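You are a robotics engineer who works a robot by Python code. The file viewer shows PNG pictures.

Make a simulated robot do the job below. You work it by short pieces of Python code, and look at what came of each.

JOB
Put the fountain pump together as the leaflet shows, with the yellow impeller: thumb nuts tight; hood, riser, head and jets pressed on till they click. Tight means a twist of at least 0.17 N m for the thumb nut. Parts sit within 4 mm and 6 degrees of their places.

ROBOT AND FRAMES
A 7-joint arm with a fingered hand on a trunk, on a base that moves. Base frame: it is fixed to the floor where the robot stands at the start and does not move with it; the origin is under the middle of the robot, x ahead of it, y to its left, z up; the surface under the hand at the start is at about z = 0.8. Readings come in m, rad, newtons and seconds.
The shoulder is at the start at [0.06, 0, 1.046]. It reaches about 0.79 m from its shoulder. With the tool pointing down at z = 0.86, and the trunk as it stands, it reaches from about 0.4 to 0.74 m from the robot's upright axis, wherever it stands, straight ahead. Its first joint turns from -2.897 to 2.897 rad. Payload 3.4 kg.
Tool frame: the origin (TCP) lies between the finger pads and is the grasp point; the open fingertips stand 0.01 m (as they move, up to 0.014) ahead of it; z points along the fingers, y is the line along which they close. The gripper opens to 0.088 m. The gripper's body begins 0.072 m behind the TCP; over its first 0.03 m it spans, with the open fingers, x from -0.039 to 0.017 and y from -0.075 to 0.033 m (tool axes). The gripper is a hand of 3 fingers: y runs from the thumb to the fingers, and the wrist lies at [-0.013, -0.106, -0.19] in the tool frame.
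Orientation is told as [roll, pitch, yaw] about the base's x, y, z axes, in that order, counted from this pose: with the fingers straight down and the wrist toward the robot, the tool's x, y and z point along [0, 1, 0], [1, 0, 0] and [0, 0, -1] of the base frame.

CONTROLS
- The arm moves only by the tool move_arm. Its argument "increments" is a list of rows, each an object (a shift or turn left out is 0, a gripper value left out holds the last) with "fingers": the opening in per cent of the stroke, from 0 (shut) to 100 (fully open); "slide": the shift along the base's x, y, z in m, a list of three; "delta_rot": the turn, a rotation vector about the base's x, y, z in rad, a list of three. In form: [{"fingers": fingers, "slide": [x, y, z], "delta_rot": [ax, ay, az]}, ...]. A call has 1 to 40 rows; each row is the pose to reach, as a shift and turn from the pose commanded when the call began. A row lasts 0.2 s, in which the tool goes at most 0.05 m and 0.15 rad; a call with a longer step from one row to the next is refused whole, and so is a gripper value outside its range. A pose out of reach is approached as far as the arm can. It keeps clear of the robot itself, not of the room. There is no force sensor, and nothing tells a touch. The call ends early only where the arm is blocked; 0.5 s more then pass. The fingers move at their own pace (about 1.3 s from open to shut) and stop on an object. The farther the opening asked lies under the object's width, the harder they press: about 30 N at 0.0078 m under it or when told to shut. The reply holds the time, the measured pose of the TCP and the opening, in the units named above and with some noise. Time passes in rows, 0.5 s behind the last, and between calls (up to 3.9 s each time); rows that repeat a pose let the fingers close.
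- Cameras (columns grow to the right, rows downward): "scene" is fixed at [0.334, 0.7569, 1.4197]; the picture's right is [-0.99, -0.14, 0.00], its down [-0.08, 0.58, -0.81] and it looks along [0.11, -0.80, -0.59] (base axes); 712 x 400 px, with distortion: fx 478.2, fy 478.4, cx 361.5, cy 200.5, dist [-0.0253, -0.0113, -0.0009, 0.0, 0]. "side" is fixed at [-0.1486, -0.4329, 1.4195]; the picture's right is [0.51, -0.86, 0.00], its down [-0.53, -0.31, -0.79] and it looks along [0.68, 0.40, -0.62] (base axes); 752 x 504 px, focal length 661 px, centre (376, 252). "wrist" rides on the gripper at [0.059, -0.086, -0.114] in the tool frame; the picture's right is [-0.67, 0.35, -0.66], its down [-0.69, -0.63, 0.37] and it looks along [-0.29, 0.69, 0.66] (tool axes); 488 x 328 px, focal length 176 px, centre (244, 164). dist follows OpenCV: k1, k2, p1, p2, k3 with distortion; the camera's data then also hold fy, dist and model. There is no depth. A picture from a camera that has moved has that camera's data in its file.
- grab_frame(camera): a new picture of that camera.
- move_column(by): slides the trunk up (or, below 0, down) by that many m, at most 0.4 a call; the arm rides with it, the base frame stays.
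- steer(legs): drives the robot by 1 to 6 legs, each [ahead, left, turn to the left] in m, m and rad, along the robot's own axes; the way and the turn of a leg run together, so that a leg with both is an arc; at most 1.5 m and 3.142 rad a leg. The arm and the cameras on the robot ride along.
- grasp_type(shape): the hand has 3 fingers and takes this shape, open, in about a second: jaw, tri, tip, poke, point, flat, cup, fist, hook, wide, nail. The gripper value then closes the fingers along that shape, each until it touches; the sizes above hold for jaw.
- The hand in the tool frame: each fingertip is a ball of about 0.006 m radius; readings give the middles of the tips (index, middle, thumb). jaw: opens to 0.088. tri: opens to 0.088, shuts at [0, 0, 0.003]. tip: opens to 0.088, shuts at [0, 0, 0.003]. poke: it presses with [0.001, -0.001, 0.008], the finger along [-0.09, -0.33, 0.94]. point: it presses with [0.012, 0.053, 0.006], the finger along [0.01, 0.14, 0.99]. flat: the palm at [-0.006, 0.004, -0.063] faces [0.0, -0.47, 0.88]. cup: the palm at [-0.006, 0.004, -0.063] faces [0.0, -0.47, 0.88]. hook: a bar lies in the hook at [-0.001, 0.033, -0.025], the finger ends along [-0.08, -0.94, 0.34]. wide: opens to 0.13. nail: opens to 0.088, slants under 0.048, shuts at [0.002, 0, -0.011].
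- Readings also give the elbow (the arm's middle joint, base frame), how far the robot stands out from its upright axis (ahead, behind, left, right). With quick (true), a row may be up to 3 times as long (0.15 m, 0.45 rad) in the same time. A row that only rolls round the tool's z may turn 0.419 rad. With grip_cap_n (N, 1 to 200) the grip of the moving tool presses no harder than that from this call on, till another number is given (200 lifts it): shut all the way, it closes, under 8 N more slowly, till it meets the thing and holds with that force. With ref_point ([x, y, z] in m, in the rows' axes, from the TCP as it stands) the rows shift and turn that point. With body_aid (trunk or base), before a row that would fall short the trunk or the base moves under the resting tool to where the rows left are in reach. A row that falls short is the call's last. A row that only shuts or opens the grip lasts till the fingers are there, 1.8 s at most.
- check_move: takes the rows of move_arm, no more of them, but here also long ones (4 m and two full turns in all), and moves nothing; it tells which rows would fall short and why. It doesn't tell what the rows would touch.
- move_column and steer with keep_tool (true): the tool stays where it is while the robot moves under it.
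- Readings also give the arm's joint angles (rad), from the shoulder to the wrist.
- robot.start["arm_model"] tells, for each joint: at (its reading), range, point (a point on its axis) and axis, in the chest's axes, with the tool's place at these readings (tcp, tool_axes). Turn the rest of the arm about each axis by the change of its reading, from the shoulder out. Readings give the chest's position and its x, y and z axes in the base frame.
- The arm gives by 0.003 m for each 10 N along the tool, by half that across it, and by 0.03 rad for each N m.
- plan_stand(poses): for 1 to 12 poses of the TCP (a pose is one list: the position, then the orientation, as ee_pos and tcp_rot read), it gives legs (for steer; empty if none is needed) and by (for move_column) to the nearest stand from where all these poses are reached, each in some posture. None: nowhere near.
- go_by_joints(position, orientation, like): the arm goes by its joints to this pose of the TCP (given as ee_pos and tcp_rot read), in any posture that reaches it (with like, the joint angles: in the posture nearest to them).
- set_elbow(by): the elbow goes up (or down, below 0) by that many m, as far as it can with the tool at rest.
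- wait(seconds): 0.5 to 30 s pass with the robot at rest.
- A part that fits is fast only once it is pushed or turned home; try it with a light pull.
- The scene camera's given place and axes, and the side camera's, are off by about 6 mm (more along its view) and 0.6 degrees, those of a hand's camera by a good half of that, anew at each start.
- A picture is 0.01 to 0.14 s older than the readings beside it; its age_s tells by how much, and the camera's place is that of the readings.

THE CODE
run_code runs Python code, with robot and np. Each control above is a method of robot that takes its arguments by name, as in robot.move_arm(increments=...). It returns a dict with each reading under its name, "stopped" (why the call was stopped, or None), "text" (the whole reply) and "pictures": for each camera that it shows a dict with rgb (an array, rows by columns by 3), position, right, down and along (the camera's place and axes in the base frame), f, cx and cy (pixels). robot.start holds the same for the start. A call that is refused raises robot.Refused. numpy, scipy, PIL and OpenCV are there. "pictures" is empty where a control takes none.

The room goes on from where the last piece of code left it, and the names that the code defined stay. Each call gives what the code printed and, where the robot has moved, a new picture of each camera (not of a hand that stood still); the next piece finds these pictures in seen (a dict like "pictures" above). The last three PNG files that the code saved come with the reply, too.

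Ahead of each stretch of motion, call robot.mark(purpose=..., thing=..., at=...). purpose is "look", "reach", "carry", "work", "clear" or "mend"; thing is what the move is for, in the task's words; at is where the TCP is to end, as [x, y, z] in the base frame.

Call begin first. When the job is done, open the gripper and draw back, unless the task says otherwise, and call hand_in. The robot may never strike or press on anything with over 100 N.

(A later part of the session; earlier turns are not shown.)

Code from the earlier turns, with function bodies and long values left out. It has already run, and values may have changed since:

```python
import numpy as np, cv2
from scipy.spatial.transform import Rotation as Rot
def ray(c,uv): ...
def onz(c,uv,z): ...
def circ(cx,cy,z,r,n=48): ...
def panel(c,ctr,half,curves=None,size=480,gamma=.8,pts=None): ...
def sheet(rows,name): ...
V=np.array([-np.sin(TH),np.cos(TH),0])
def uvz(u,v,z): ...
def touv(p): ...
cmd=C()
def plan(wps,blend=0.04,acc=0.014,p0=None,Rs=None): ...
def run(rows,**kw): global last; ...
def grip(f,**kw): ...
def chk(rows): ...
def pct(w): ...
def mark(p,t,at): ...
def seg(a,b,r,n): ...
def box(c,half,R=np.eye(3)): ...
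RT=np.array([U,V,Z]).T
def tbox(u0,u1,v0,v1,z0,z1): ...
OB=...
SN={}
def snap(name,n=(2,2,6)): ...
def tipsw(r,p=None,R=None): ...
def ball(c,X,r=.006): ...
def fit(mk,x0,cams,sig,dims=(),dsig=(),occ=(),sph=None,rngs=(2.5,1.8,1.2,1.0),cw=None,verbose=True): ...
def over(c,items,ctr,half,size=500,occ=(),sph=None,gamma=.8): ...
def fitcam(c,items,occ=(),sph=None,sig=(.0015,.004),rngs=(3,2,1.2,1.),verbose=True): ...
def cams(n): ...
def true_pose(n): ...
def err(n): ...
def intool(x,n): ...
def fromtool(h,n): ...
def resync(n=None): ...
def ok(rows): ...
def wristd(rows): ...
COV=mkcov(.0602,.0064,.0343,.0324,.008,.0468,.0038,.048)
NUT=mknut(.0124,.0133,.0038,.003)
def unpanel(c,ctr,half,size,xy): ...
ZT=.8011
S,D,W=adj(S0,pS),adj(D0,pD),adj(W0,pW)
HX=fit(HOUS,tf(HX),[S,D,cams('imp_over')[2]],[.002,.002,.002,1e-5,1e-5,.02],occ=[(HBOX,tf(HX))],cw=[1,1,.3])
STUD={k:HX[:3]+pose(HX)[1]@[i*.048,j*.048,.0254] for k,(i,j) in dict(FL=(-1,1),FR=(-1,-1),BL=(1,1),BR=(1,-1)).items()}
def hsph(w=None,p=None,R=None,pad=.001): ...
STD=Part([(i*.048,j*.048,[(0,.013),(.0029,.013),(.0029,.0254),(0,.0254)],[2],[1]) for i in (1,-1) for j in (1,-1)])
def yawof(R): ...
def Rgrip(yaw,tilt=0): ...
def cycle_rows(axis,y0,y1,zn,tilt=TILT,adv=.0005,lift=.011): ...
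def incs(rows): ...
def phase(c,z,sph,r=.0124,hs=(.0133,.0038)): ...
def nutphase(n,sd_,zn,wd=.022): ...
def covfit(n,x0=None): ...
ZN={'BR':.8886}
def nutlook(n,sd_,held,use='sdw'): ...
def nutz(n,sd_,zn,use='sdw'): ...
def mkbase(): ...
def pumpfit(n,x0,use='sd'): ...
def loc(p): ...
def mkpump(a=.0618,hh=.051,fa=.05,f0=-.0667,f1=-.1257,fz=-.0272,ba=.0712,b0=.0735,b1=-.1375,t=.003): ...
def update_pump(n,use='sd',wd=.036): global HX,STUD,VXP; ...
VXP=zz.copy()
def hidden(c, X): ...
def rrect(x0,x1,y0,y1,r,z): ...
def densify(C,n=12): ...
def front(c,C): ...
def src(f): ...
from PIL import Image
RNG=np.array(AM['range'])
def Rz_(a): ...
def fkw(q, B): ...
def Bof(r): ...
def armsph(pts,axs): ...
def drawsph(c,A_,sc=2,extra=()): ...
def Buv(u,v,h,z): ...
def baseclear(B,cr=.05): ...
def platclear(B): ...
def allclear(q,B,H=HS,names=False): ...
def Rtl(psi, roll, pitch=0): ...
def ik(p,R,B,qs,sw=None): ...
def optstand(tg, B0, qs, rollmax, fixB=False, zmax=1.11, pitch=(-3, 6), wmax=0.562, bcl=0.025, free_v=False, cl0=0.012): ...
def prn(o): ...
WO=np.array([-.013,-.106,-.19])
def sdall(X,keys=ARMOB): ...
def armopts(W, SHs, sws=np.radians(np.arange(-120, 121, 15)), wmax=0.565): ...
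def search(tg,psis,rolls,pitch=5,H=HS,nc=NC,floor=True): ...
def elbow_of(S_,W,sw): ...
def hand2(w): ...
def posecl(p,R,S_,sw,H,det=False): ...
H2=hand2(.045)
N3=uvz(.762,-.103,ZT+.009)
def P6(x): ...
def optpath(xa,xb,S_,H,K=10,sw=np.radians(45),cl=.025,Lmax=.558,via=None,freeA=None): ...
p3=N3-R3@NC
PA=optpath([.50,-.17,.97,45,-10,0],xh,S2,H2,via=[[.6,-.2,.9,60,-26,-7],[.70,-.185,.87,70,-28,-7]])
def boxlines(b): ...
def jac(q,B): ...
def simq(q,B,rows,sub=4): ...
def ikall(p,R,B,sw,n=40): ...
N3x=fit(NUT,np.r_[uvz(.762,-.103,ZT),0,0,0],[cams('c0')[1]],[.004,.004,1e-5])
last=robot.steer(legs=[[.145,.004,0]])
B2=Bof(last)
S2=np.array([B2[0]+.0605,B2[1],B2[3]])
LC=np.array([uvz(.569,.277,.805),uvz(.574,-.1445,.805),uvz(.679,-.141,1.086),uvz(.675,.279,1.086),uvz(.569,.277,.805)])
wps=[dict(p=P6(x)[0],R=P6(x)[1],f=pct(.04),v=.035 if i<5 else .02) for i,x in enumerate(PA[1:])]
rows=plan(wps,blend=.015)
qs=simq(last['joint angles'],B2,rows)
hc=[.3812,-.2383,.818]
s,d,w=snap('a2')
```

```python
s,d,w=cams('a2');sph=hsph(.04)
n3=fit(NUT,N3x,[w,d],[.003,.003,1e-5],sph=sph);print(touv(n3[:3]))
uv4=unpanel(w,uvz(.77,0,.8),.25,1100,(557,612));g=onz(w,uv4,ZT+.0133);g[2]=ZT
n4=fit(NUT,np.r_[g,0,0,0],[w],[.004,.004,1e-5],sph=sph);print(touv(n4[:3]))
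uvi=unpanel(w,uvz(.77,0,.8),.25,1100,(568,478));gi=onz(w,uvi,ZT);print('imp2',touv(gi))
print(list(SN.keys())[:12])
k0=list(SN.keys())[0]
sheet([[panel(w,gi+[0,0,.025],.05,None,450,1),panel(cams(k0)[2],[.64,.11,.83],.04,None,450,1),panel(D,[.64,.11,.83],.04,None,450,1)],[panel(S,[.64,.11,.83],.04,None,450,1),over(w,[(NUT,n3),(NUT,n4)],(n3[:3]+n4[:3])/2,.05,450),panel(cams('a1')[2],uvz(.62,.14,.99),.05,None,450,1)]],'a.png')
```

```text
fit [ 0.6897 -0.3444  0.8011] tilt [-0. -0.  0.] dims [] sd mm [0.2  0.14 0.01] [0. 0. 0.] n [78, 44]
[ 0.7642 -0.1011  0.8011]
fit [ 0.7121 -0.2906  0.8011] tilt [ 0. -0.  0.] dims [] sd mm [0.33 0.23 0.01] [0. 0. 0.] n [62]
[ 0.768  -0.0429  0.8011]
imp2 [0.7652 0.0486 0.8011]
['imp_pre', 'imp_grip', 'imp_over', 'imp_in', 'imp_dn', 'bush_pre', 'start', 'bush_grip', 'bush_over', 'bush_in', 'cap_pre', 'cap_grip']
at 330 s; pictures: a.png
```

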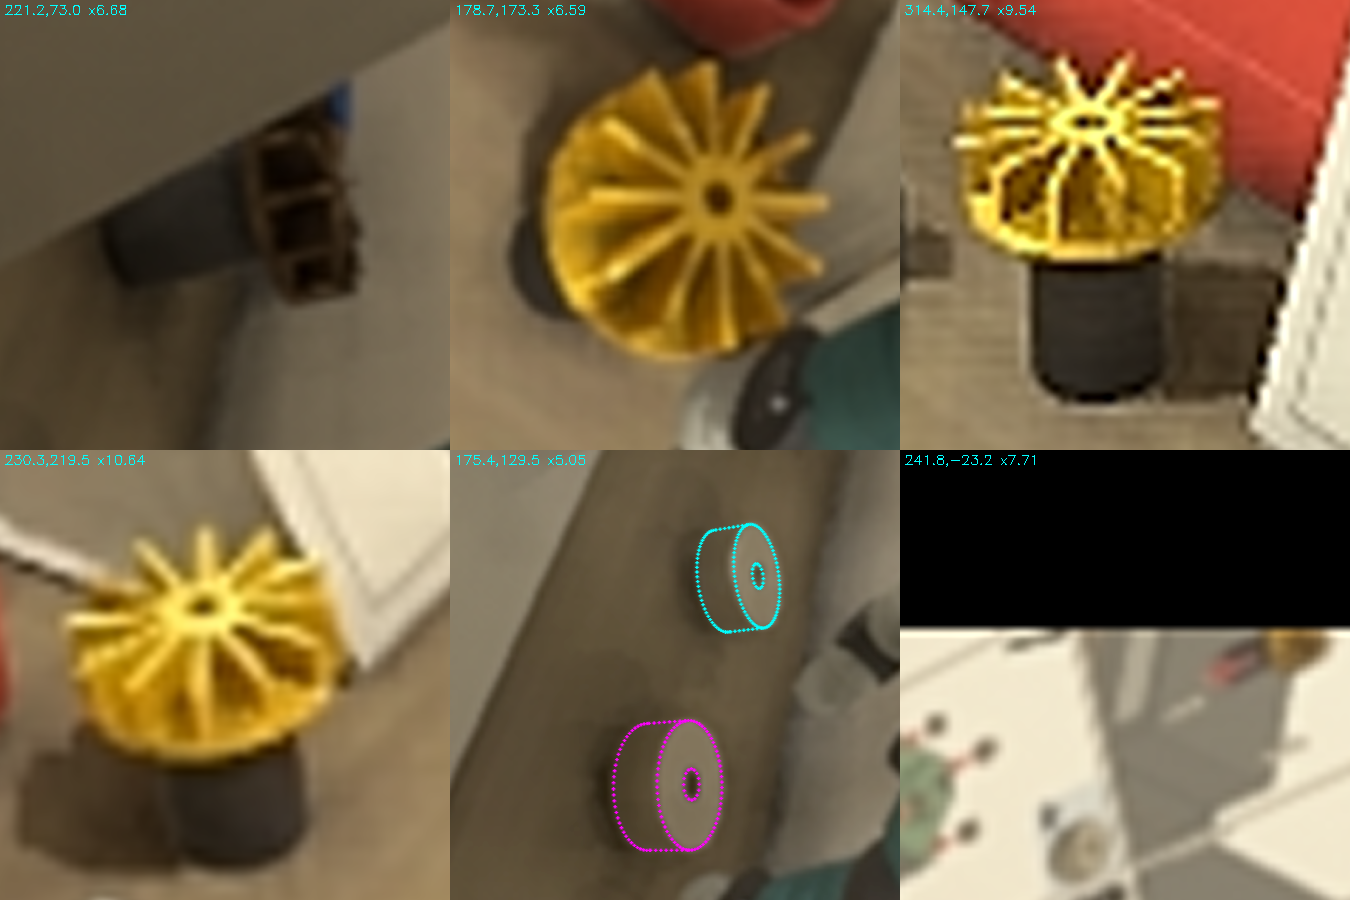

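```python
up=lambda xy: unpanel(w,uvz(.77,0,.8),.25,1100,xy)
for nm,xy,z in [('junction a',(172,142),.803),('junction b',(300,315),.803),('junction c',(418,485),.803),('foot',(443,520),.803),('plate corner',(345,796),.803),('plate edge',(478,505),.803),('plate side',(2,580),.803),('wall a',(497,1095),ZT),('wall b',(570,750),ZT),('wall c',(612,530),ZT)]:
    print(nm,touv(onz(w,up(xy),z)).round(4))
def onv(c,uv,v):
    r=ray(c,uv);p=np.array(c['position']);return p+r*(v-p@V)/(r@V)
v0=touv(onz(w,up((300,315)),.803))[1]
for xy in [(480,500),(670,400),(900,280),(1098,170)]: print(xy,touv(onv(w,up(xy),v0)).round(4))
print(touv(w['position']))
Image.fromarray(panel(w,uvz(.7,-.06,.82),.06,None,900,.5)).save('a.png')
Image.fromarray(panel(cams('a0')[0],uvz(.69,.2,.83),.07,None,900,.5)).save('b.png')
```

```text
junction a [ 0.6157 -0.0573  0.803 ]
junction b [ 0.6477 -0.0553  0.803 ]
junction c [ 0.6955 -0.0552  0.803 ]
foot [ 0.7089 -0.0549  0.803 ]
plate corner [ 0.7197 -0.1407  0.803 ]
plate edge [ 0.7189 -0.0343  0.803 ]
plate side [ 0.6496 -0.1412  0.803 ]
wall a [ 0.8243 -0.1902  0.8011]
wall b [ 0.8259 -0.0711  0.8011]
wall c [0.822  0.0759 0.8011]
(480, 500) [ 0.705  -0.0553  0.8191]
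(670, 400) [ 0.6916 -0.0553  0.8796]
(900, 280) [ 0.6815 -0.0553  0.926 ]
(1098, 170) [ 0.6747 -0.0553  0.9532]
[ 0.633  -0.1792  0.9033]
at 330 s; pictures: a.png, b.png
```

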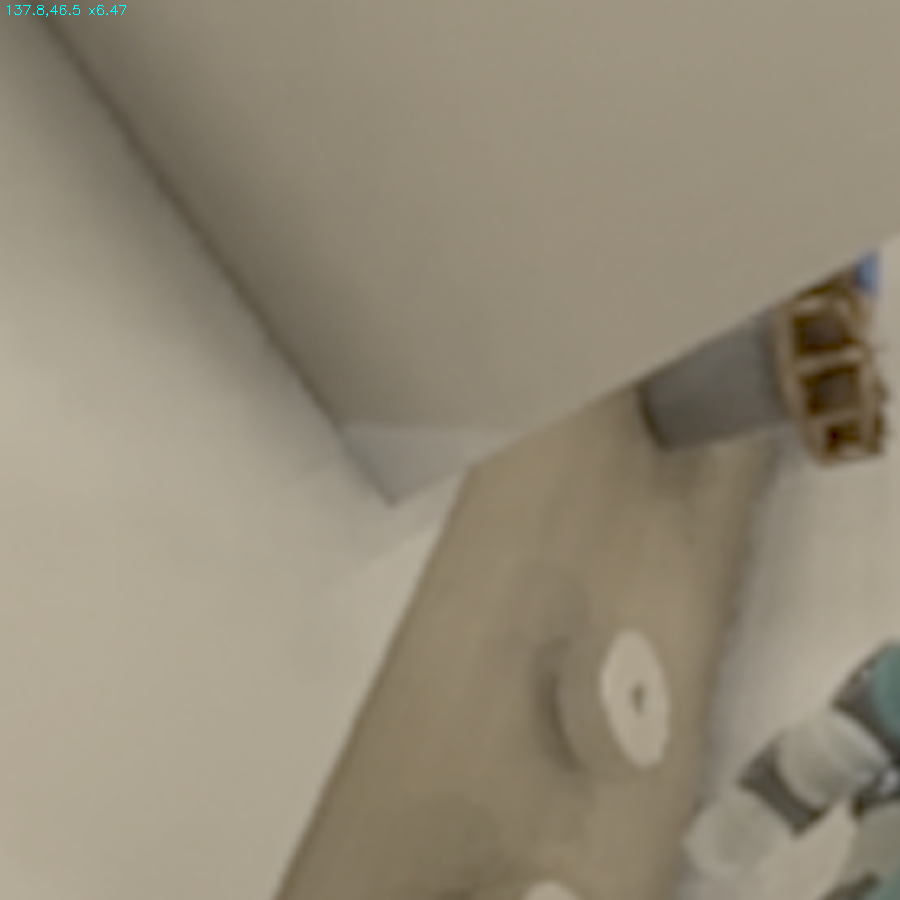

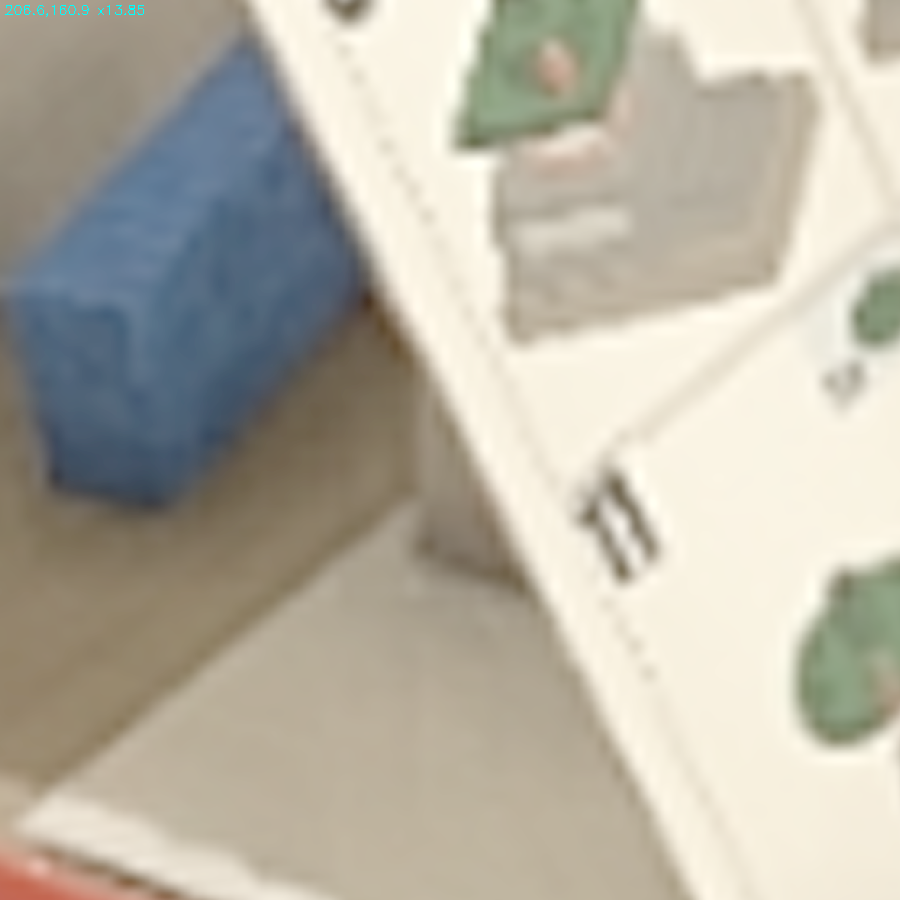

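```python
a_=np.arctan(.226);Rs_=RT@Rot.from_rotvec([0,-a_,0]).as_matrix()
OB['strut']=box(uvz(.709,.0705,.803)+Rs_@[-.02,0,.11],[.02,.1258,.11],Rs_)
OB['strut2']=tbox(.62,.675,-.0553,.196,.8,.93)
OB['bplate']=tbox(.57,.72,-.142,.278,.79,.8035)
OB['imp2']=tbox(.742,.79,.03,.08,.8,.853)
b=OB['leaflet'];OB['leaflet']=(b[0]+V*.002,np.array([.003,.210,.152]),b[2])
OB['blocks']=tbox(.315,.625,-.55,-.262,.8,.915)
OB['wall']=tbox(.824,1,-1,1.5,0,2)
ARMOB=['leaflet','strut','strut2','wall','blocks','tray','panel','pump','nozzle','riser','head','ysp','imp2']
ex=sum([boxlines(OB[k]) for k in ('leaflet','blocks')],[])
Image.fromarray(drawsph(cams('c0')[1],[],2,ex)[:,600:]).save('d.png');Image.fromarray(drawsph(cams('a0')[0],[],3,ex)[100:700,500:1700]).save('s.png')
def handtip(w):
    h=w/2+.0063; s=[]; k=np.clip((.088-w)/.064,0,1.3)
    t=np.array([.0005,h,.003]);dip=t+[.001,.002+.0077*k,-.012+.0055*k];pip=t+[.003,.004+.0146*k,-.033+.008*k]
    s+=seg(t,dip,.0062,3)+seg(dip,pip,.0066,4)+seg(pip,(.008,.022,-.068),.008,5)
    s+=seg((-.008,-.003,-.039),(-.01,.027,-.034),.007,4)+seg((-.01,.027,-.034),(-.014,.02,-.068),.008,3)
    t=np.array([0,-h-.0007,.003]);ip=t+[0,-.006*k+.002*(1-k),-.012];mp=np.array([0,-.034,-.042])
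    s+=seg(t,ip,.0065,3)+[(*ip,.0085)]+seg(ip,mp,.008,5)+seg(mp+[0,.002,-.012],(0,-.028,-.075),.013,3)
    s+=seg((-.008,.012,-.075),(-.013,-.04,-.10),.024,4)+seg((-.013,-.05,-.115),(-.013,-.106,-.19),.039,4)
    s+=seg((.02,-.075,-.13),(.062,-.092,-.12),.012,3)+[(.064,-.092,-.12,.02)]
    return np.array(s)
HT=handtip(.038);NCT=np.array([.0002,-.0004,.003])
N4=n4[:3]+[0,0,.0085];out=[]
for pit in (-12,-8,-4,0,4,8,12):
    for psi in range(-30,121,4):
        for ro in range(-88,89,3):
            R=Rtl(psi,ro,pit);p=N4-R@NCT;W_=p+R@WO
            if np.linalg.norm(W_-S2)>.566 or W_@V>-.16: continue
            L,c=posecl(p,R,S2,np.radians(30),HT);big=HT[:,3]>.0095
            out.append((min(c.min(),(p[2]+HT[big,:3]@R[2]-HT[big,3]).min()-ZT),L,psi,ro,pit))
out=np.array(sorted(out,reverse=True))
for sel in (out[:,3]>0,out[:,3]<0):
    for k in out[sel][:8]:
        R=Rtl(*k[2:]);print(k.round(3),touv(N4-R@NCT+R@WO).round(3),posecl(N4-R@NCT,R,S2,np.radians(30),HT,True)[1])
```

```text
[  0.009   0.558   2.     50.    -12.   ] [ 0.647 -0.204  0.899] {'leaflet': (0.009, -2), 'strut': (0.021, 22), 'strut2': (0.025, 42), 'wall': (0.011, 7), 'blocks': (0.012, -1)}
[ 0.009  0.557 -6.    59.     0.   ] [ 0.645 -0.203  0.898] {'leaflet': (0.009, -2), 'strut': (0.022, 24), 'strut2': (0.03, 42), 'wall': (0.009, 7), 'blocks': (0.012, -1)}
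[ 0.009  0.555 -6.    59.    -4.   ] [ 0.639 -0.203  0.89 ] {'leaflet': (0.009, -2), 'strut': (0.021, 24), 'strut2': (0.029, 42), 'wall': (0.011, 7), 'blocks': (0.011, -1)}
[ 0.009  0.553 -6.    59.    -8.   ] [ 0.634 -0.202  0.882] {'leaflet': (0.009, -2), 'strut': (0.02, 24), 'strut2': (0.029, 42), 'wall': (0.012, 7), 'blocks': (0.011, -1)}
[ 0.009  0.56  -2.    56.    -8.   ] [ 0.644 -0.206  0.891] {'leaflet': (0.011, -3), 'strut': (0.021, 24), 'strut2': (0.03, 42), 'wall': (0.011, 7), 'blocks': (0.009, -1)}
[  0.009   0.555 -10.     65.      4.   ] [ 0.638 -0.203  0.886] {'leaflet': (0.01, -2), 'strut': (0.021, 25), 'strut2': (0.036, 42), 'wall': (0.011, 7), 'blocks': (0.01, -1)}
[ 0.009  0.562 -2.    56.    -4.   ] [ 0.65  -0.206  0.899] {'leaflet': (0.009, -3), 'strut': (0.022, 22), 'strut2': (0.03, 42), 'wall': (0.009, 7), 'blocks': (0.011, -1)}
[ 0.008  0.564 -6.    62.     4.   ] [ 0.65  -0.208  0.896] {'leaflet': (0.009, -3), 'strut': (0.023, 22), 'strut2': (0.037, 42), 'wall': (0.008, 7), 'blocks': (0.009, -1)}
[ -0.      0.554  98.    -46.    -12.   ] [ 0.658 -0.193  0.928] {'leaflet': (-0.0, -2), 'strut': (-0.0, 31), 'strut2': (0.019, 31), 'blocks': (0.028, -1), 'imp2': (0.031, 7)}
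[ -0.001   0.559  98.    -43.    -12.   ] [ 0.666 -0.193  0.935] {'leaflet': (-0.001, -2), 'strut': (0.004, 31), 'strut2': (0.022, 31), 'blocks': (0.032, -1), 'imp2': (0.032, 7)}
[ -0.002   0.559 102.    -46.     -8.   ] [ 0.667 -0.192  0.937] {'leaflet': (-0.002, -2), 'strut': (-0.0, 31), 'strut2': (0.019, 31), 'blocks': (0.035, -1), 'imp2': (0.032, 7)}
[ -0.003   0.562 102.    -49.    -12.   ] [ 0.661 -0.2    0.921] {'leaflet': (0.003, -3), 'strut': (-0.003, 31), 'strut2': (0.017, 31), 'blocks': (0.022, -1), 'imp2': (0.033, 7)}
[ -0.004   0.549  98.    -49.    -12.   ] [ 0.651 -0.192  0.921] {'leaflet': (0.0, -2), 'strut': (-0.004, 31), 'strut2': (0.016, 32), 'blocks': (0.024, -1), 'imp2': (0.031, 7)}
[ -0.004   0.555 102.    -49.     -8.   ] [ 0.66  -0.192  0.93 ] {'leaflet': (-0.001, -2), 'strut': (-0.004, 31), 'strut2': (0.016, 31), 'blocks': (0.029, -1), 'imp2': (0.032, 7)}
[ -0.005   0.559 106.    -49.     -4.   ] [ 0.668 -0.191  0.938] {'leaflet': (-0.003, -2), 'strut': (-0.005, 31), 'strut2': (0.015, 31), 'blocks': (0.036, -1), 'imp2': (0.033, 7)}
[ -0.005   0.565  98.    -40.    -12.   ] [ 0.674 -0.193  0.941] {'leaflet': (-0.005, -3), 'strut': (0.007, 31), 'strut2': (0.026, 31), 'blocks': (0.038, -1), 'imp2': (0.032, 7)}
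at 330 s; pictures: d.png, s.png
```

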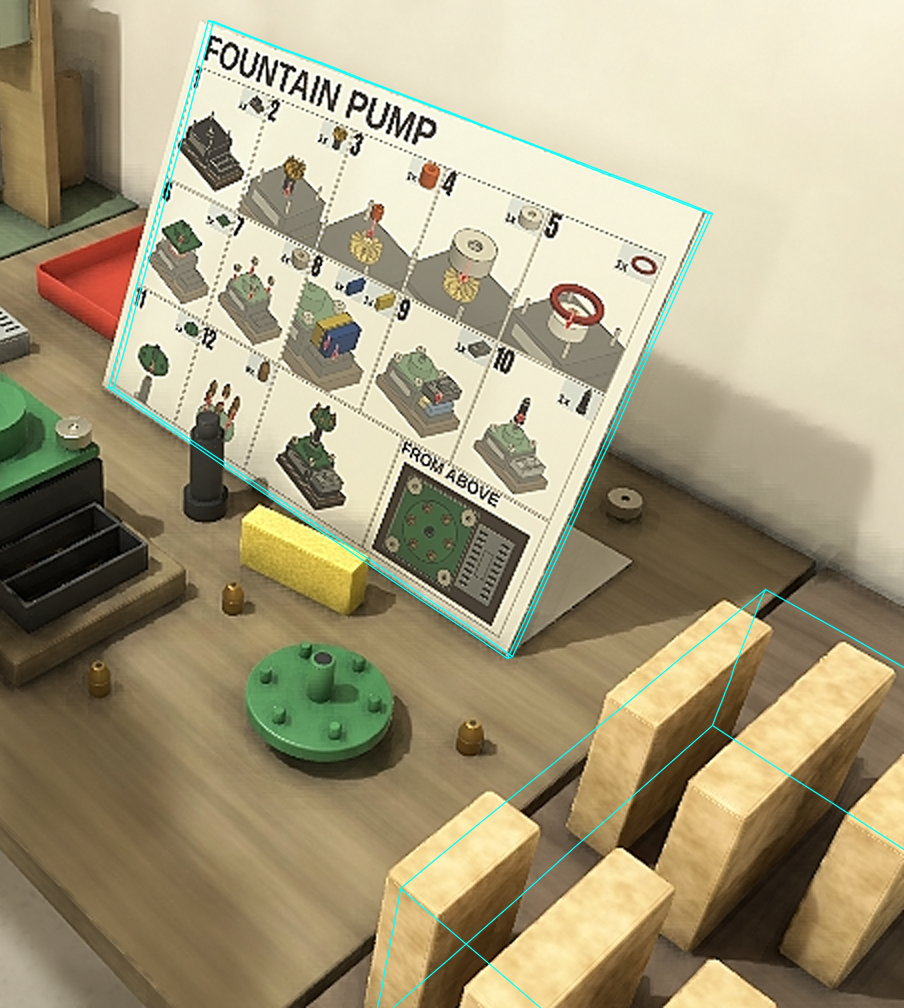

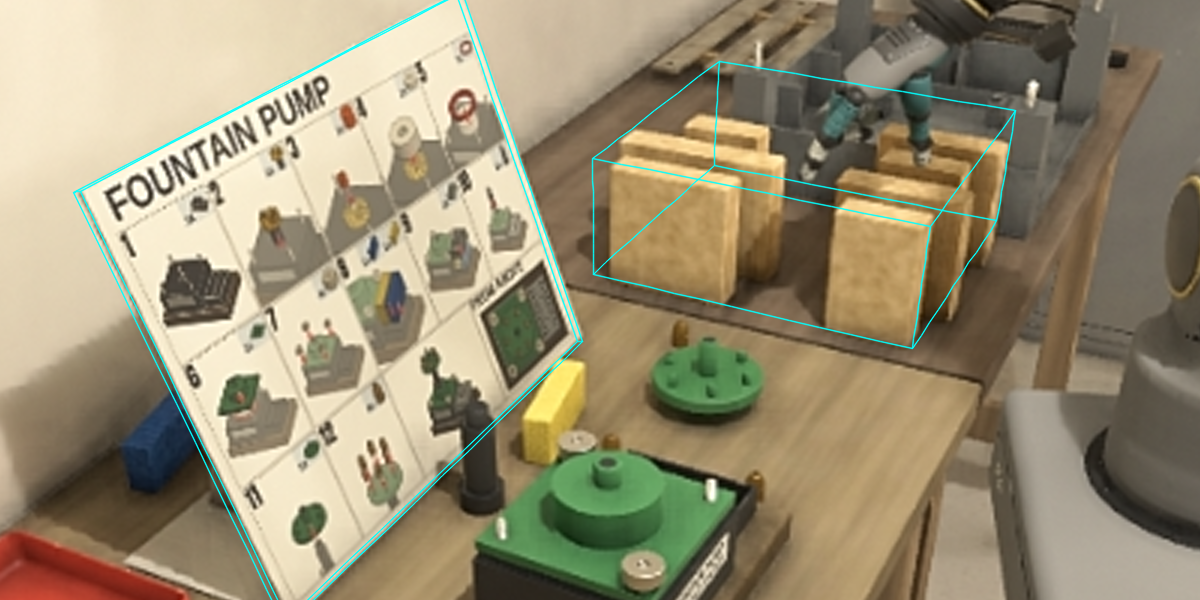

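```python
s,d,w=cams('a2');sph=hsph(.04)
for nm,cs,sg in [('w',[w],1e-5),('w zfree',[w],.004),('wd zfree',[w,d],.004),('d',[d],1e-5),('d c0',[cams('c0')[1]],1e-5)]:
    z=fit(NUT,n3,cs,[.004,.004,sg],sph=sph,verbose=False);print(nm,touv(z[:3]).round(4))
tp=tipsw(last,*true_pose('a2'));print(touv(tp))
balls=lambda c:[ball(c,X) for X in tp[[0,2]]]
sheet([[panel(w,N3+[0,0,.015],.045,balls(w),600,.55),panel(d,N3+[0,0,.015],.045,balls(d),600,.55)]],'a.png')
```

```text
w [ 0.7643 -0.1012  0.8011]
w zfree [ 0.7621 -0.1024  0.8026]
wd zfree [ 0.7621 -0.1024  0.8026]
d [ 0.7617 -0.1036  0.8011]
d c0 [ 0.7617 -0.1036  0.8011]
[[ 0.7638 -0.0812  0.8392]
 [ 0.7458 -0.1122  0.8767]
 [ 0.7531 -0.1332  0.8327]]
at 330 s; pictures: a.png
```

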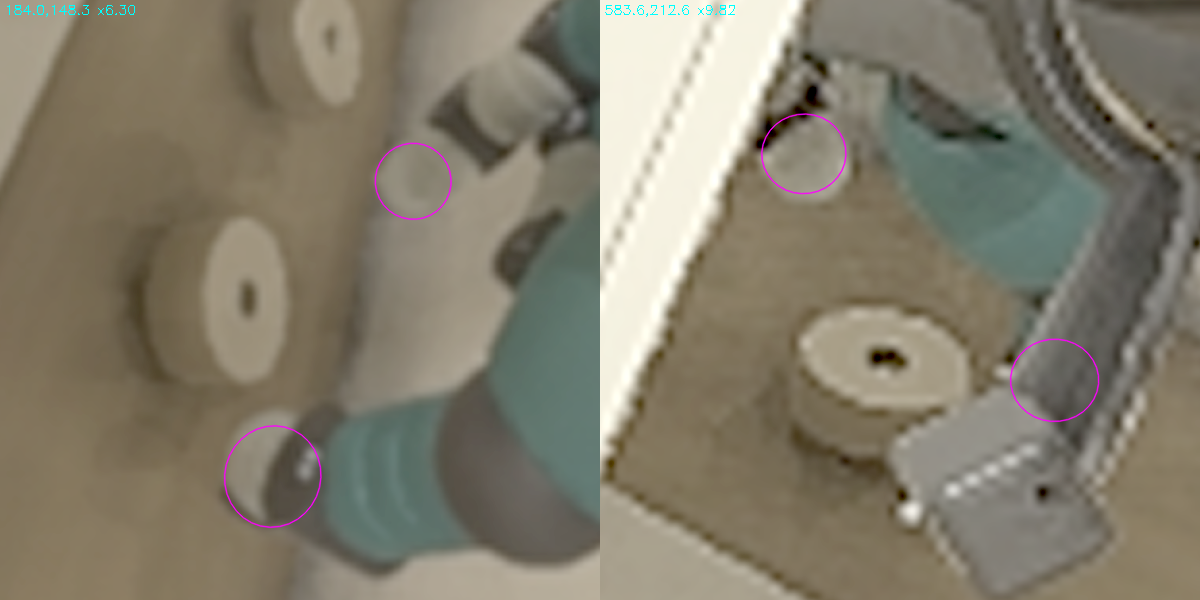

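```python
n3=fit(NUT,n3,[w],[.004,.004,.004],sph=sph,verbose=False);N3=n3[:3]+[0,0,.0088];out=[]
for pit in (-4,-3,-2):
    for psi in range(70,96,2):
        for ro in range(-36,-20,1):
            R=Rtl(psi,ro,pit);p=N3-R@NCT;L,c=posecl(p,R,S2,np.radians(22),HT)
            if L<.563: out.append((c.min(),L,psi,ro,pit))
out=np.array(sorted(out,reverse=True));print(out[:5].round(3))
G3=out[0,2:];R3=Rtl(*G3);p3=N3-R3@NCT-err('a2')*.7
rows=plan([dict(p=p3+[0,0,.014],R=R3,f=pct(.036),v=.01,b=.004),dict(p=p3,v=.005)])
qs=simq(last['joint angles'],B2,rows);print(ok(rows),wristd(rows),[allclear(q,B2,HT,True) for q in qs[[len(qs)//2,-1]]])
```

```text
[[  0.024   0.559  90.    -36.     -4.   ]
 [  0.023   0.563  92.    -36.     -3.   ]
 [  0.023   0.561  90.    -35.     -4.   ]
 [  0.022   0.554  88.    -36.     -4.   ]
 [  0.021   0.557  90.    -36.     -3.   ]]
True (np.float64(0.552), np.float64(0.558)) [({'leaflet': (np.float64(0.024), 55), 'strut': (np.float64(0.03), 30), 'strut2': (np.float64(0.04), 50), 'blocks': (np.float64(0.03), 16)}, np.float64(0.018)), ({'leaflet': (np.float64(0.024), 15), 'strut': (np.float64(0.025), 29), 'strut2': (np.float64(0.038), 50), 'blocks': (np.float64(0.016), 16)}, np.float64(0.0019))]
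at 330 s; pictures: scene, wrist, side
```

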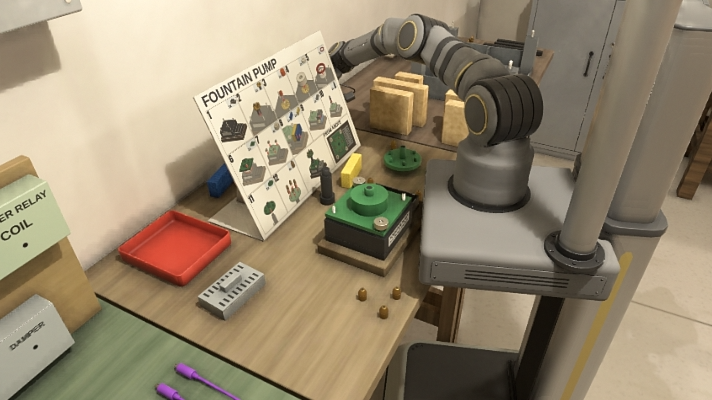

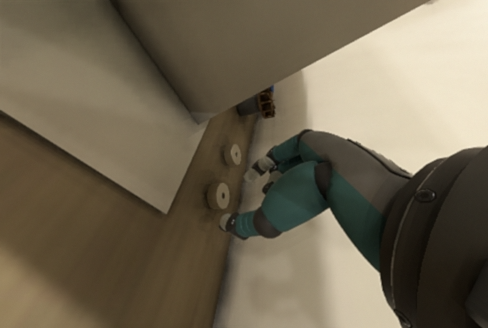

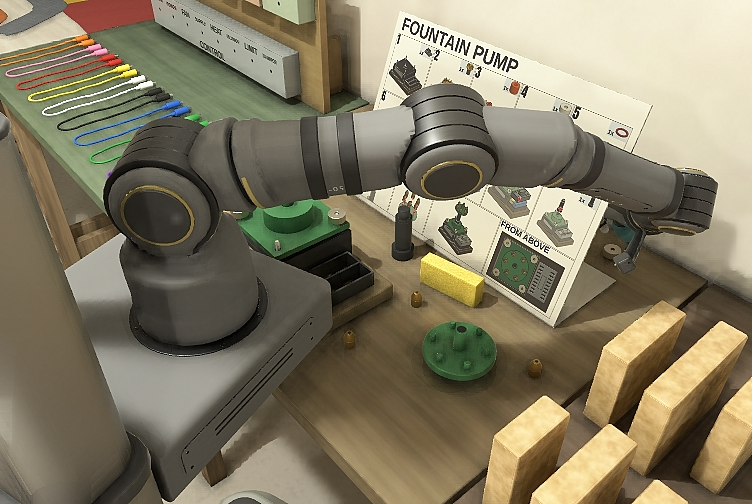

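```python
G3=np.array([84,-31,-4.]);R3=Rtl(*G3);p3=N3-R3@NCT-err('a2')*.7
rows=plan([dict(p=p3+[0,0,.014],R=R3,f=pct(.036),v=.01,b=.004),dict(p=p3,v=.005)])
qs=simq(last['joint angles'],B2,rows);print(wristd(rows),allclear(qs[-1],B2,HT,True))
assert ok(rows)
mark('reach','thumb nut',p3);run(rows)
s,d,w=snap('a3');print(err('a3'));sph=hsph(.036)
z=fit(NUT,n3,[w],[.003,.003,.002],sph=sph);print(intool(z,'a3')[0],touv(z[:3]))
tp=tipsw(last,*true_pose('a3'));print(touv(tp),touv((tp[0]+tp[2])/2-z[:3]))
sheet([[panel(w,N3,.04,balls(w),600,.55),panel(d,N3,.04,balls(d),600,.55)]],'a.png')
```

```text
(np.float64(0.552), np.float64(0.554)) ({'leaflet': (np.float64(0.016), 15), 'strut': (np.float64(0.028), 30), 'strut2': (np.float64(0.042), 50), 'blocks': (np.float64(0.028), 16)}, np.float64(0.0019))
t 332.3 ee [0.6855, -0.3444, 0.8131] err mm [-0.3 -0.3 -0.7] rot err [-0.003  0.004  0.001] w 0.0366 stopped None
   q [1.035, 1.365, 0.405, 0.773, 0.553, 1.049, -2.55] elbow [0.3506, -0.2137, 1.0974] chest z 1.0764 tips [[0.0003, 0.0241, 0.003], [-0.0083, -0.0029, -0.0403], [0.0006, -0.0249, 0.003]]
[ 0.001   0.0006 -0.0003]
fit [ 0.6858 -0.3446  0.8024] tilt [-0. -0.  0.] dims [] sd mm [1.41 0.48 0.61] [0. 0. 0.] n [72]
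[ 0.006  -0.0022  0.0092] [ 0.7606 -0.1025  0.8024]
[[ 0.765  -0.0772  0.8125]
 [ 0.7472 -0.1053  0.8521]
 [ 0.7597 -0.1258  0.809 ]] [0.0018 0.0011 0.0083]
at 332 s; pictures: scene, wrist, side, a.png
```

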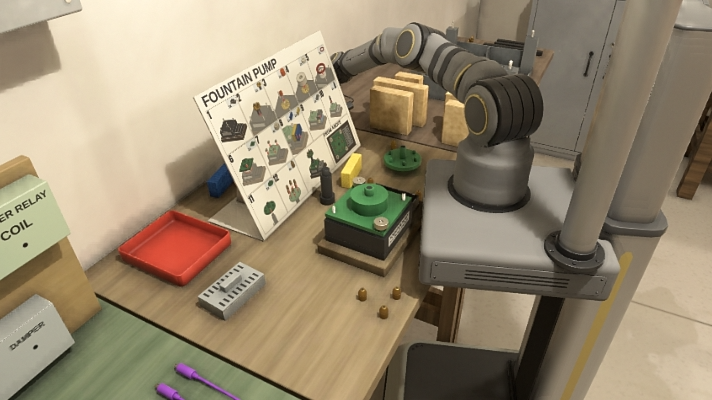

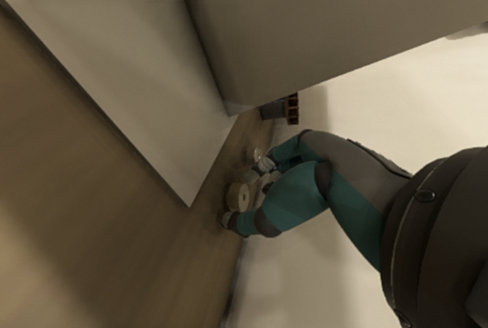

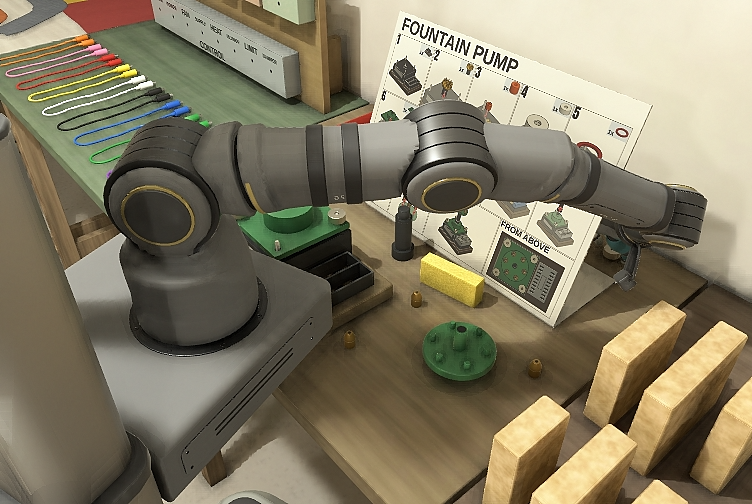

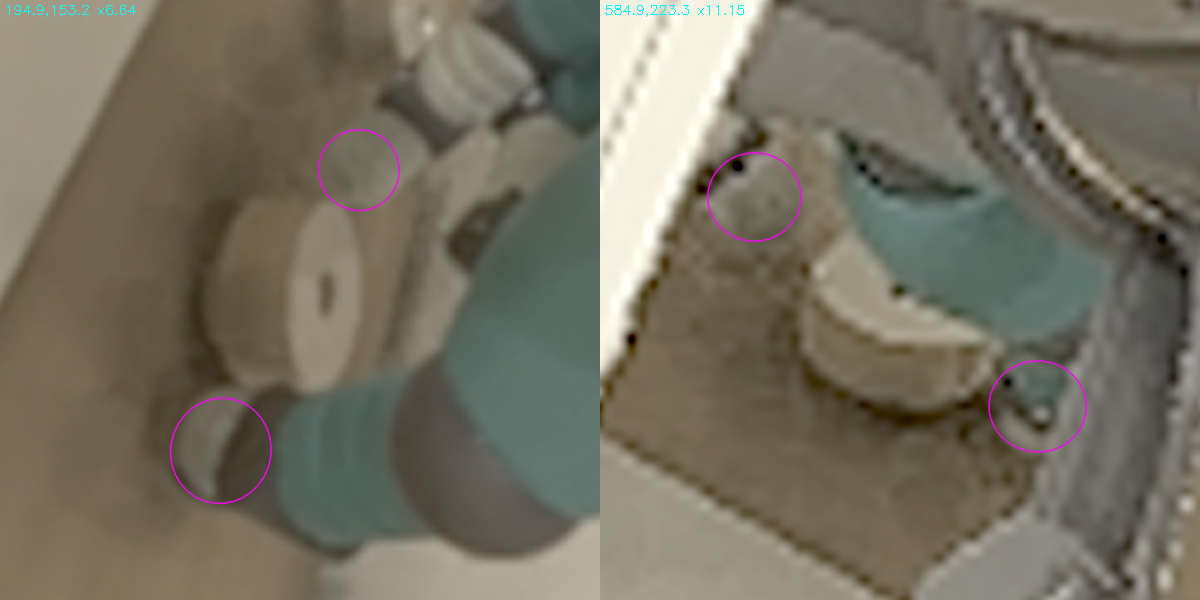

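```python
run([(cmd.p+uvz(-.0006,-.0006,0),cmd.R,pct(.031))],grip_cap_n=8);grip(12.5,grip_cap_n=8)
s,d,w=snap('a4');sph=hsph(.024)
z=fit(NUT,n3,[w],[.002,.002,.001,.05,.05],sph=sph);print(intool(z,'a4')[0])
mark('carry','thumb nut',STUD['FR'])
run(plan([dict(p=cmd.p+uvz(-.003,-.003,.025),v=.008)]))
s,d,w=snap('a5');sph=hsph(.024)
z=fit(NUT,fromtool(intool(z,'a4'),'a5'),[w],[.002,.002,.002,.1,.1],sph=sph);held=intool(z,'a5');print(held[0])
sheet([[over(cams('a4')[2],[],N3,.035,500,gamma=.55),over(w,[(NUT,z)],z[:3],.035,500,gamma=.55),panel(d,z[:3],.04,None,500,.55)]],'a.png')
```

```text
t 333.0 ee [0.6847, -0.346, 0.8135] err mm [-0.3 -1.6 -0.3] rot err [-0.003  0.004  0.001] w 0.0315 stopped None
   q [1.04, 1.361, 0.407, 0.78, 0.555, 1.049, -2.552] elbow [0.3519, -0.2127, 1.0983] chest z 1.0764 tips [[-0.0002, 0.0213, 0.0023], [-0.0063, -0.0026, -0.0397], [0.0005, -0.0209, 0.0016]]
t 334.3 ee [0.6848, -0.346, 0.8134] err mm [-0.2 -1.6 -0.4] rot err [-0.003  0.004  0.001] w 0.0218 stopped None
   q [1.04, 1.361, 0.407, 0.78, 0.553, 1.049, -2.552] elbow [0.3519, -0.2127, 1.0983] chest z 1.0763 tips [[0.0001, 0.0153, 0.0024], [-0.0067, -0.0027, -0.0452], [-0.0001, -0.016, 0.0019]]
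fit [ 0.6867 -0.345   0.8029] tilt [ 0.2 -0.1  0. ] dims [] sd mm [1.38 0.53 0.57] [1.1 0.7 0. ] n [64]
[ 0.0052 -0.0005  0.0106]
t 335.9 ee [0.6807, -0.3472, 0.8375] err mm [-0.5 -0.9 -1.3] rot err [-0.001  0.004  0.002] w 0.0213 stopped None
   q [1.061, 1.286, 0.412, 0.843, 0.555, 1.056, -2.536] elbow [0.3469, -0.2162, 1.1174] chest z 1.0764 tips [[0.0001, 0.0153, 0.0024], [-0.0069, -0.0016, -0.0502], [-0.0001, -0.016, 0.0019]]
fit [ 0.6823 -0.3471  0.8263] tilt [ 0.6 -1.2 -0. ] dims [] sd mm [1.46 0.6  0.68] [1.5 1.4 0. ] n [49]
[ 0.0053 -0.0007  0.0109]
at 336 s; pictures: scene, wrist, side, a.png
```

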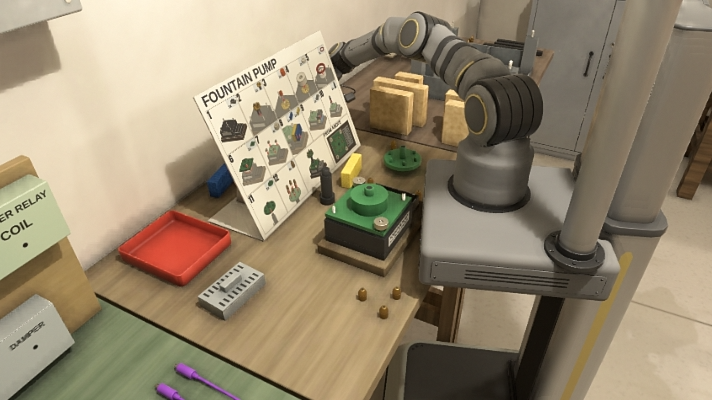

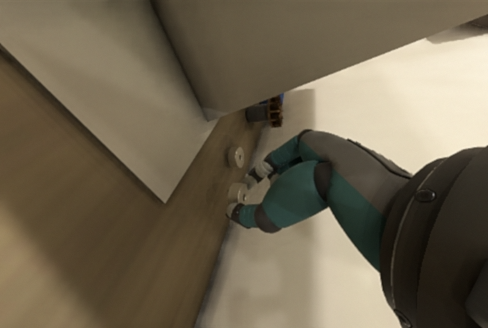

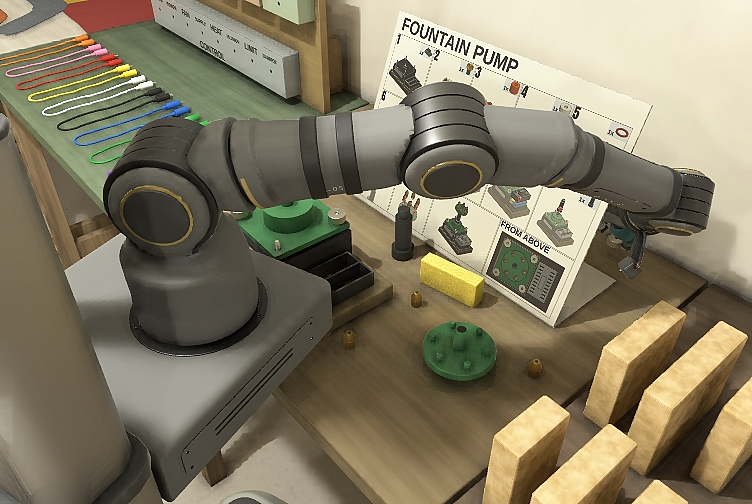

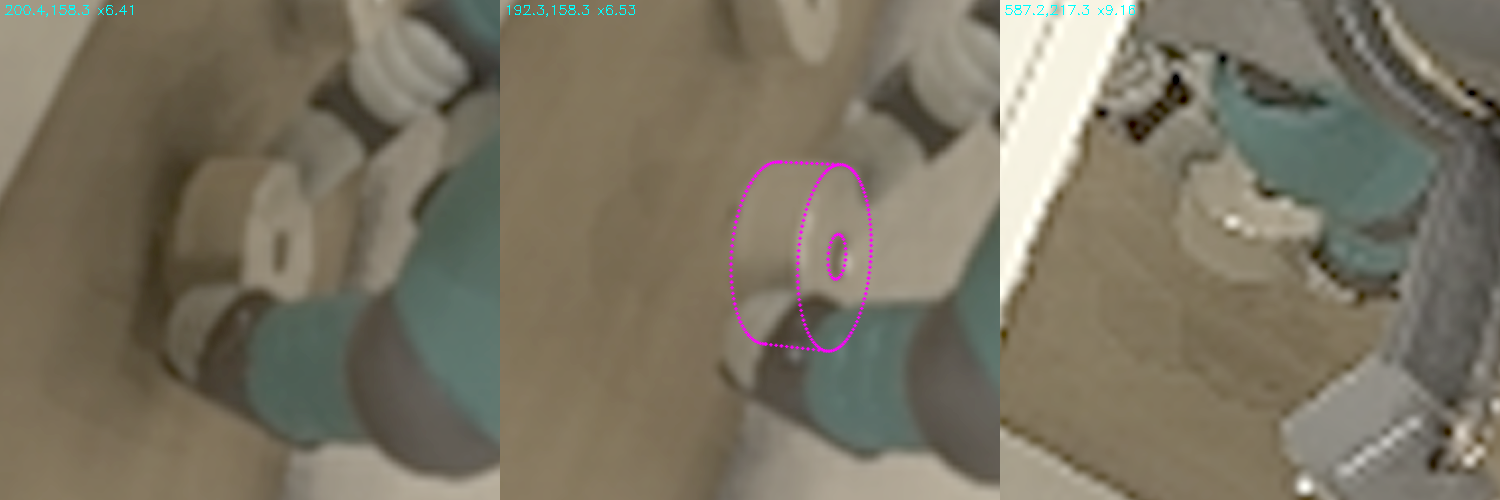

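```python
held3=held;HT2=handtip(.022)
def placepose(held,pos,R):
    return np.array(pos)-R@held[0]
for yaw in (105,115,125):
    Rh=Rtl(yaw+19,-31,-4);ph=placepose(held3,STUD['BL']+[0,0,.006],Rh)
    xa=np.r_[touv(cmd.p),G3];xb=np.r_[touv(ph)+[0,0,.035],yaw+19,-31,-4]
    PB=optpath(xa,xb,S2,HT2,K=14,sw=np.radians(15),via=[[.69,-.19,.90,65,-20,-6],[.60,-.21,.96,65,-20,-5],[.52,-.1,.97,90,-25,-4]])
    wps=[dict(p=P6(x)[0],R=P6(x)[1],v=.02 if i<4 else .04) for i,x in enumerate(PB[1:])]+[dict(p=ph,v=.012)]
    rows=plan(wps,blend=.015);qs=simq(last['joint angles'],B2,rows);print(yaw,len(rows),wristd(rows),qs[-1].round(2),np.minimum(qs-RNG[:,0],RNG[:,1]-qs).min(0).round(2),chk(rows)[:200])
print(PB.round(3))
for q in qs[::2]: print(q.round(2),allclear(q,B2,HT2,True))
```

```text
105 26 (np.float64(0.232), np.float64(0.556)) [ 1.21  0.11  0.94  2.56  1.14  0.9  -3.19] [ 1.38  0.79  1.62  0.01  1.7   0.54 -0.19] every row is in reach
fingertips at the last pose, as now bent (base frame): [[0.481, 0.09, 0.917], [0.466, 0.065, 0.964], [0.488, 0.059, 0.916]]
115 26 (np.float64(0.258), np.float64(0.556)) [ 1.17  0.23  0.91  2.46  0.91  0.93 -3.15] [ 1.41  0.79  1.64  0.11  1.89  0.52 -0.15] every row is in reach
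fingertips at the last pose, as now bent (base frame): [[0.478, 0.089, 0.917], [0.468, 0.062, 0.964], [0.491, 0.06, 0.916]]
125 26 (np.float64(0.283), np.float64(0.557)) [ 1.11  0.32  0.87  2.36  0.72  0.99 -3.11] [ 1.43  0.79  1.66  0.21  2.08  0.51 -0.12] every row is in reach
fingertips at the last pose, as now bent (base frame): [[0.476, 0.087, 0.917], [0.471, 0.059, 0.964], [0.493, 0.062, 0.916]]
[[  0.757  -0.106   0.839  84.    -31.     -4.   ]
 [  0.736  -0.14    0.864  84.629 -28.879  -2.326]
 [  0.711  -0.173   0.885  86.342 -27.858  -1.577]
 [  0.683  -0.199   0.901  89.085 -27.995  -1.69 ]
 [  0.654  -0.209   0.914  92.937 -28.239  -2.121]
 [  0.626  -0.203   0.925  97.342 -28.532  -2.6  ]
 [  0.601  -0.182   0.933 101.868 -28.803  -2.952]
 [  0.579  -0.151   0.939 106.453 -29.063  -3.215]
 [  0.559  -0.112   0.943 111.079 -29.315  -3.418]
 [  0.54   -0.068   0.947 115.733 -29.562  -3.578]
 [  0.522  -0.022   0.95  120.407 -29.805  -3.709]
 [  0.505   0.026   0.952 125.096 -30.047  -3.815]
 [  0.487   0.076   0.954 129.799 -30.287  -3.901]
 [  0.47    0.127   0.954 134.515 -30.525  -3.964]
 [  0.452   0.177   0.955 139.247 -30.763  -4.   ]
 [  0.433   0.228   0.953 144.    -31.     -4.   ]]
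[ 1.07  1.27  0.4   0.84  0.55  1.08 -2.52] ({'leaflet': (np.float64(0.019), 55), 'strut': (np.float64(0.036), 30), 'strut2': (np.float64(0.043), 50), 'blocks': (np.float64(0.043), 61)}, np.float64(0.0344))
[ 1.1   1.23  0.38  0.81  0.52  1.18 -2.5 ] ({'leaflet': (np.float64(0.025), 54), 'blocks': (np.float64(0.021), 61)}, np.float64(0.0554))
[ 1.15  1.22  0.36  0.76  0.5   1.29 -2.51] ({'leaflet': (np.float64(0.024), 50), 'blocks': (np.float64(0.023), 61)}, np.float64(0.0736))
[ 1.21  1.2   0.35  0.74  0.48  1.39 -2.56] ({'leaflet': (np.float64(0.021), 50), 'blocks': (np.float64(0.038), 61)}, np.float64(0.0892))
[ 1.28  1.13  0.36  0.82  0.47  1.48 -2.65] ({'leaflet': (np.float64(0.022), 26), 'blocks': (np.float64(0.028), 44)}, np.float64(0.1046))
[ 1.38  0.91  0.39  1.18  0.45  1.49 -2.83] ({'leaflet': (np.float64(0.025), 19)}, np.float64(0.123))
[ 1.42  0.69  0.45  1.55  0.45  1.43 -2.96] ({'leaflet': (np.float64(0.05), 38)}, np.float64(0.1324))
[ 1.43  0.52  0.52  1.83  0.48  1.37 -3.04] ({}, np.float64(0.1376))
[ 1.4   0.37  0.61  2.06  0.54  1.31 -3.09] ({}, np.float64(0.1409))
[ 1.33  0.25  0.72  2.22  0.63  1.25 -3.12] ({'nozzle': (np.float64(0.041), 22)}, np.float64(0.1428))
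[ 1.23  0.17  0.84  2.32  0.74  1.19 -3.11] ({'nozzle': (np.float64(0.024), 20)}, np.float64(0.143))
[ 1.16  0.18  0.91  2.35  0.78  1.13 -3.09] ({'nozzle': (np.float64(0.02), 19)}, np.float64(0.1378))
[ 1.12  0.29  0.89  2.36  0.74  1.02 -3.11] ({'pump': (np.float64(0.028), 38), 'nozzle': (np.float64(0.01), 23)}, np.float64(0.1148))
at 336 s; pictures: scene, wrist, side
```

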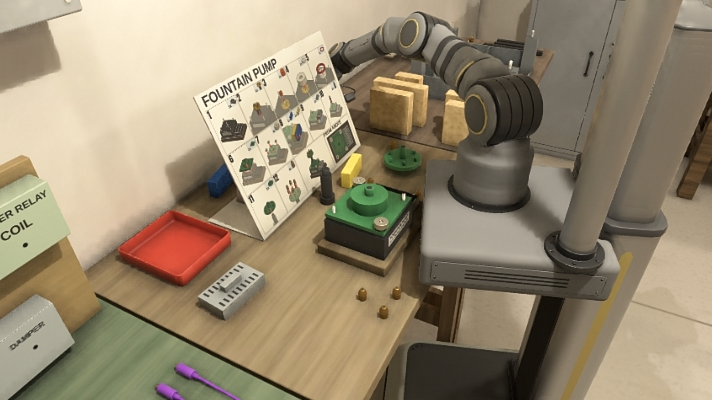

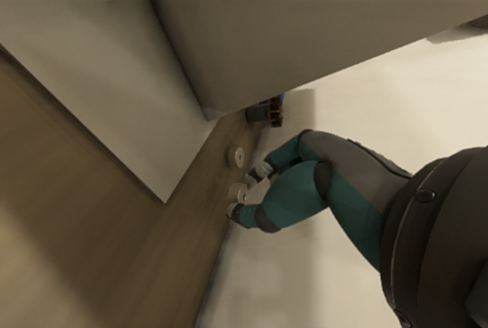

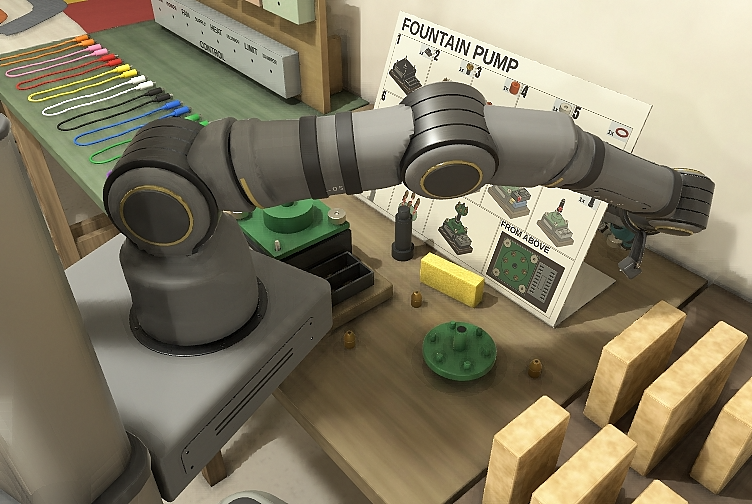

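```python
def hs2(w,p=None,R=None,pad=.001):
    H=handtip(w)[:-4].copy();H[:,:3]=(cmd.p if p is None else p)+H[:,:3]@(cmd.R if R is None else R).T;H[:,3]+=pad;return H
def armocc(r=None):
    r=r or last;p,R,pts,axs=fkw(np.array(r['joint angles']),Bof(r));return armsph(pts,axs)
def nutlook2(n,sd_,held,use='sdw'):
    s,d,w=snap(n);print('err',(err(n)*1e3).round(1));sph=hs2(.022);x0=fromtool(held,n);on=[(NUT,np.r_[STUD[k][:2],ZN[k],0,0,0]) for k in ZN]
    w2=fitcam(w,[(COV,VXP),(STD,HX)],[(NUT,x0)]+on,sph,sig=(.0012,.003))
    sp2=np.vstack([sph,armocc()[:-4]])
    for u_ in ('s','d','w'):
        z=fit(NUT,x0,[dict(s=s,d=d,w=w2)[u_]],[.002,.002,.0007,.03,.03],sph=sp2 if u_!='w' else sph,occ=[(COV,VXP)],verbose=False);print(' ',u_,((z[:3]-sd_)*1e3).round(1))
    cs=[c for c,k in zip((s,d,w2),'sdw') if k in use]
    z=fit(NUT,x0,cs,[.002,.002,.0015,.04,.04],sph=sph,occ=[(COV,VXP)]);print('nut-stud mm',((z[:3]-sd_)*1e3).round(1),'pred',((x0[:3]-sd_)*1e3).round(1),'in tool',intool(z,n)[0])
    sheet([[over(c,[(NUT,z),(STD,HX),(COV,VXP)],sd_,.03,480,sph=sph) for c in (s,d,w2)]],'a.png');return z
yaw=120;Rh=Rtl(yaw+19,-31,-4);ph=placepose(held3,STUD['BL']+[0,0,.006],Rh)
xb=np.r_[touv(ph)+[0,0,.035],yaw+19,-31,-4]
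PB=optpath(xa,xb,S2,HT2,K=14,sw=np.radians(15),via=[[.69,-.19,.90,65,-20,-6],[.60,-.21,.96,65,-20,-5],[.52,-.1,.97,90,-25,-4]])
wps=[dict(p=P6(x)[0],R=P6(x)[1],v=.02 if i<5 else .04) for i,x in enumerate(PB[1:])]+[dict(p=ph,v=.012)]
rows=plan(wps,blend=.015);assert ok(rows)
print(min(posecl(p,R,S2,.3,HT2)[1].min() for p,R,_ in rows[:-5]))
mark('carry','thumb nut',ph);run(rows)
z=nutlook2('a6',STUD['BL'],held3)
```

```text
0.01781490847171863
t 341.7 ee [0.4825, 0.0749, 0.9175] err mm [-1.3  0.4 -1. ] rot err [-0.003 -0.    -0.   ] w 0.0209 stopped None
   q [1.541, 0.62, 1.321, 2.419, 0.377, 0.766, -2.779] elbow [0.2448, -0.1547, 1.2822] chest z 1.0766 tips [[0.0001, 0.0153, 0.0024], [-0.0069, -0.0016, -0.0502], [-0.0001, -0.016, 0.0019]]
err [-1.3  0.9 -0.8]
cam [-1.   1.1 -0.   4.  -0.5 -5.1] n 567 med px 0.27
  s [1.  1.4 5.2]
  d [-1.1 -0.4  5. ]
  w [-1.4 -0.2  4.9]
fit [0.4853 0.0762 0.9043] tilt [ 2.8  0.3 54.9] dims [] sd mm [0.33 0.37 0.17] [1. 1. 0.] n [38, 58, 59]
nut-stud mm [0.7 1.1 3.9] pred [-1.3  0.9  5.2] in tool [ 0.0043 -0.0016  0.0129]
at 342 s; pictures: scene, wrist, side, a.png
```

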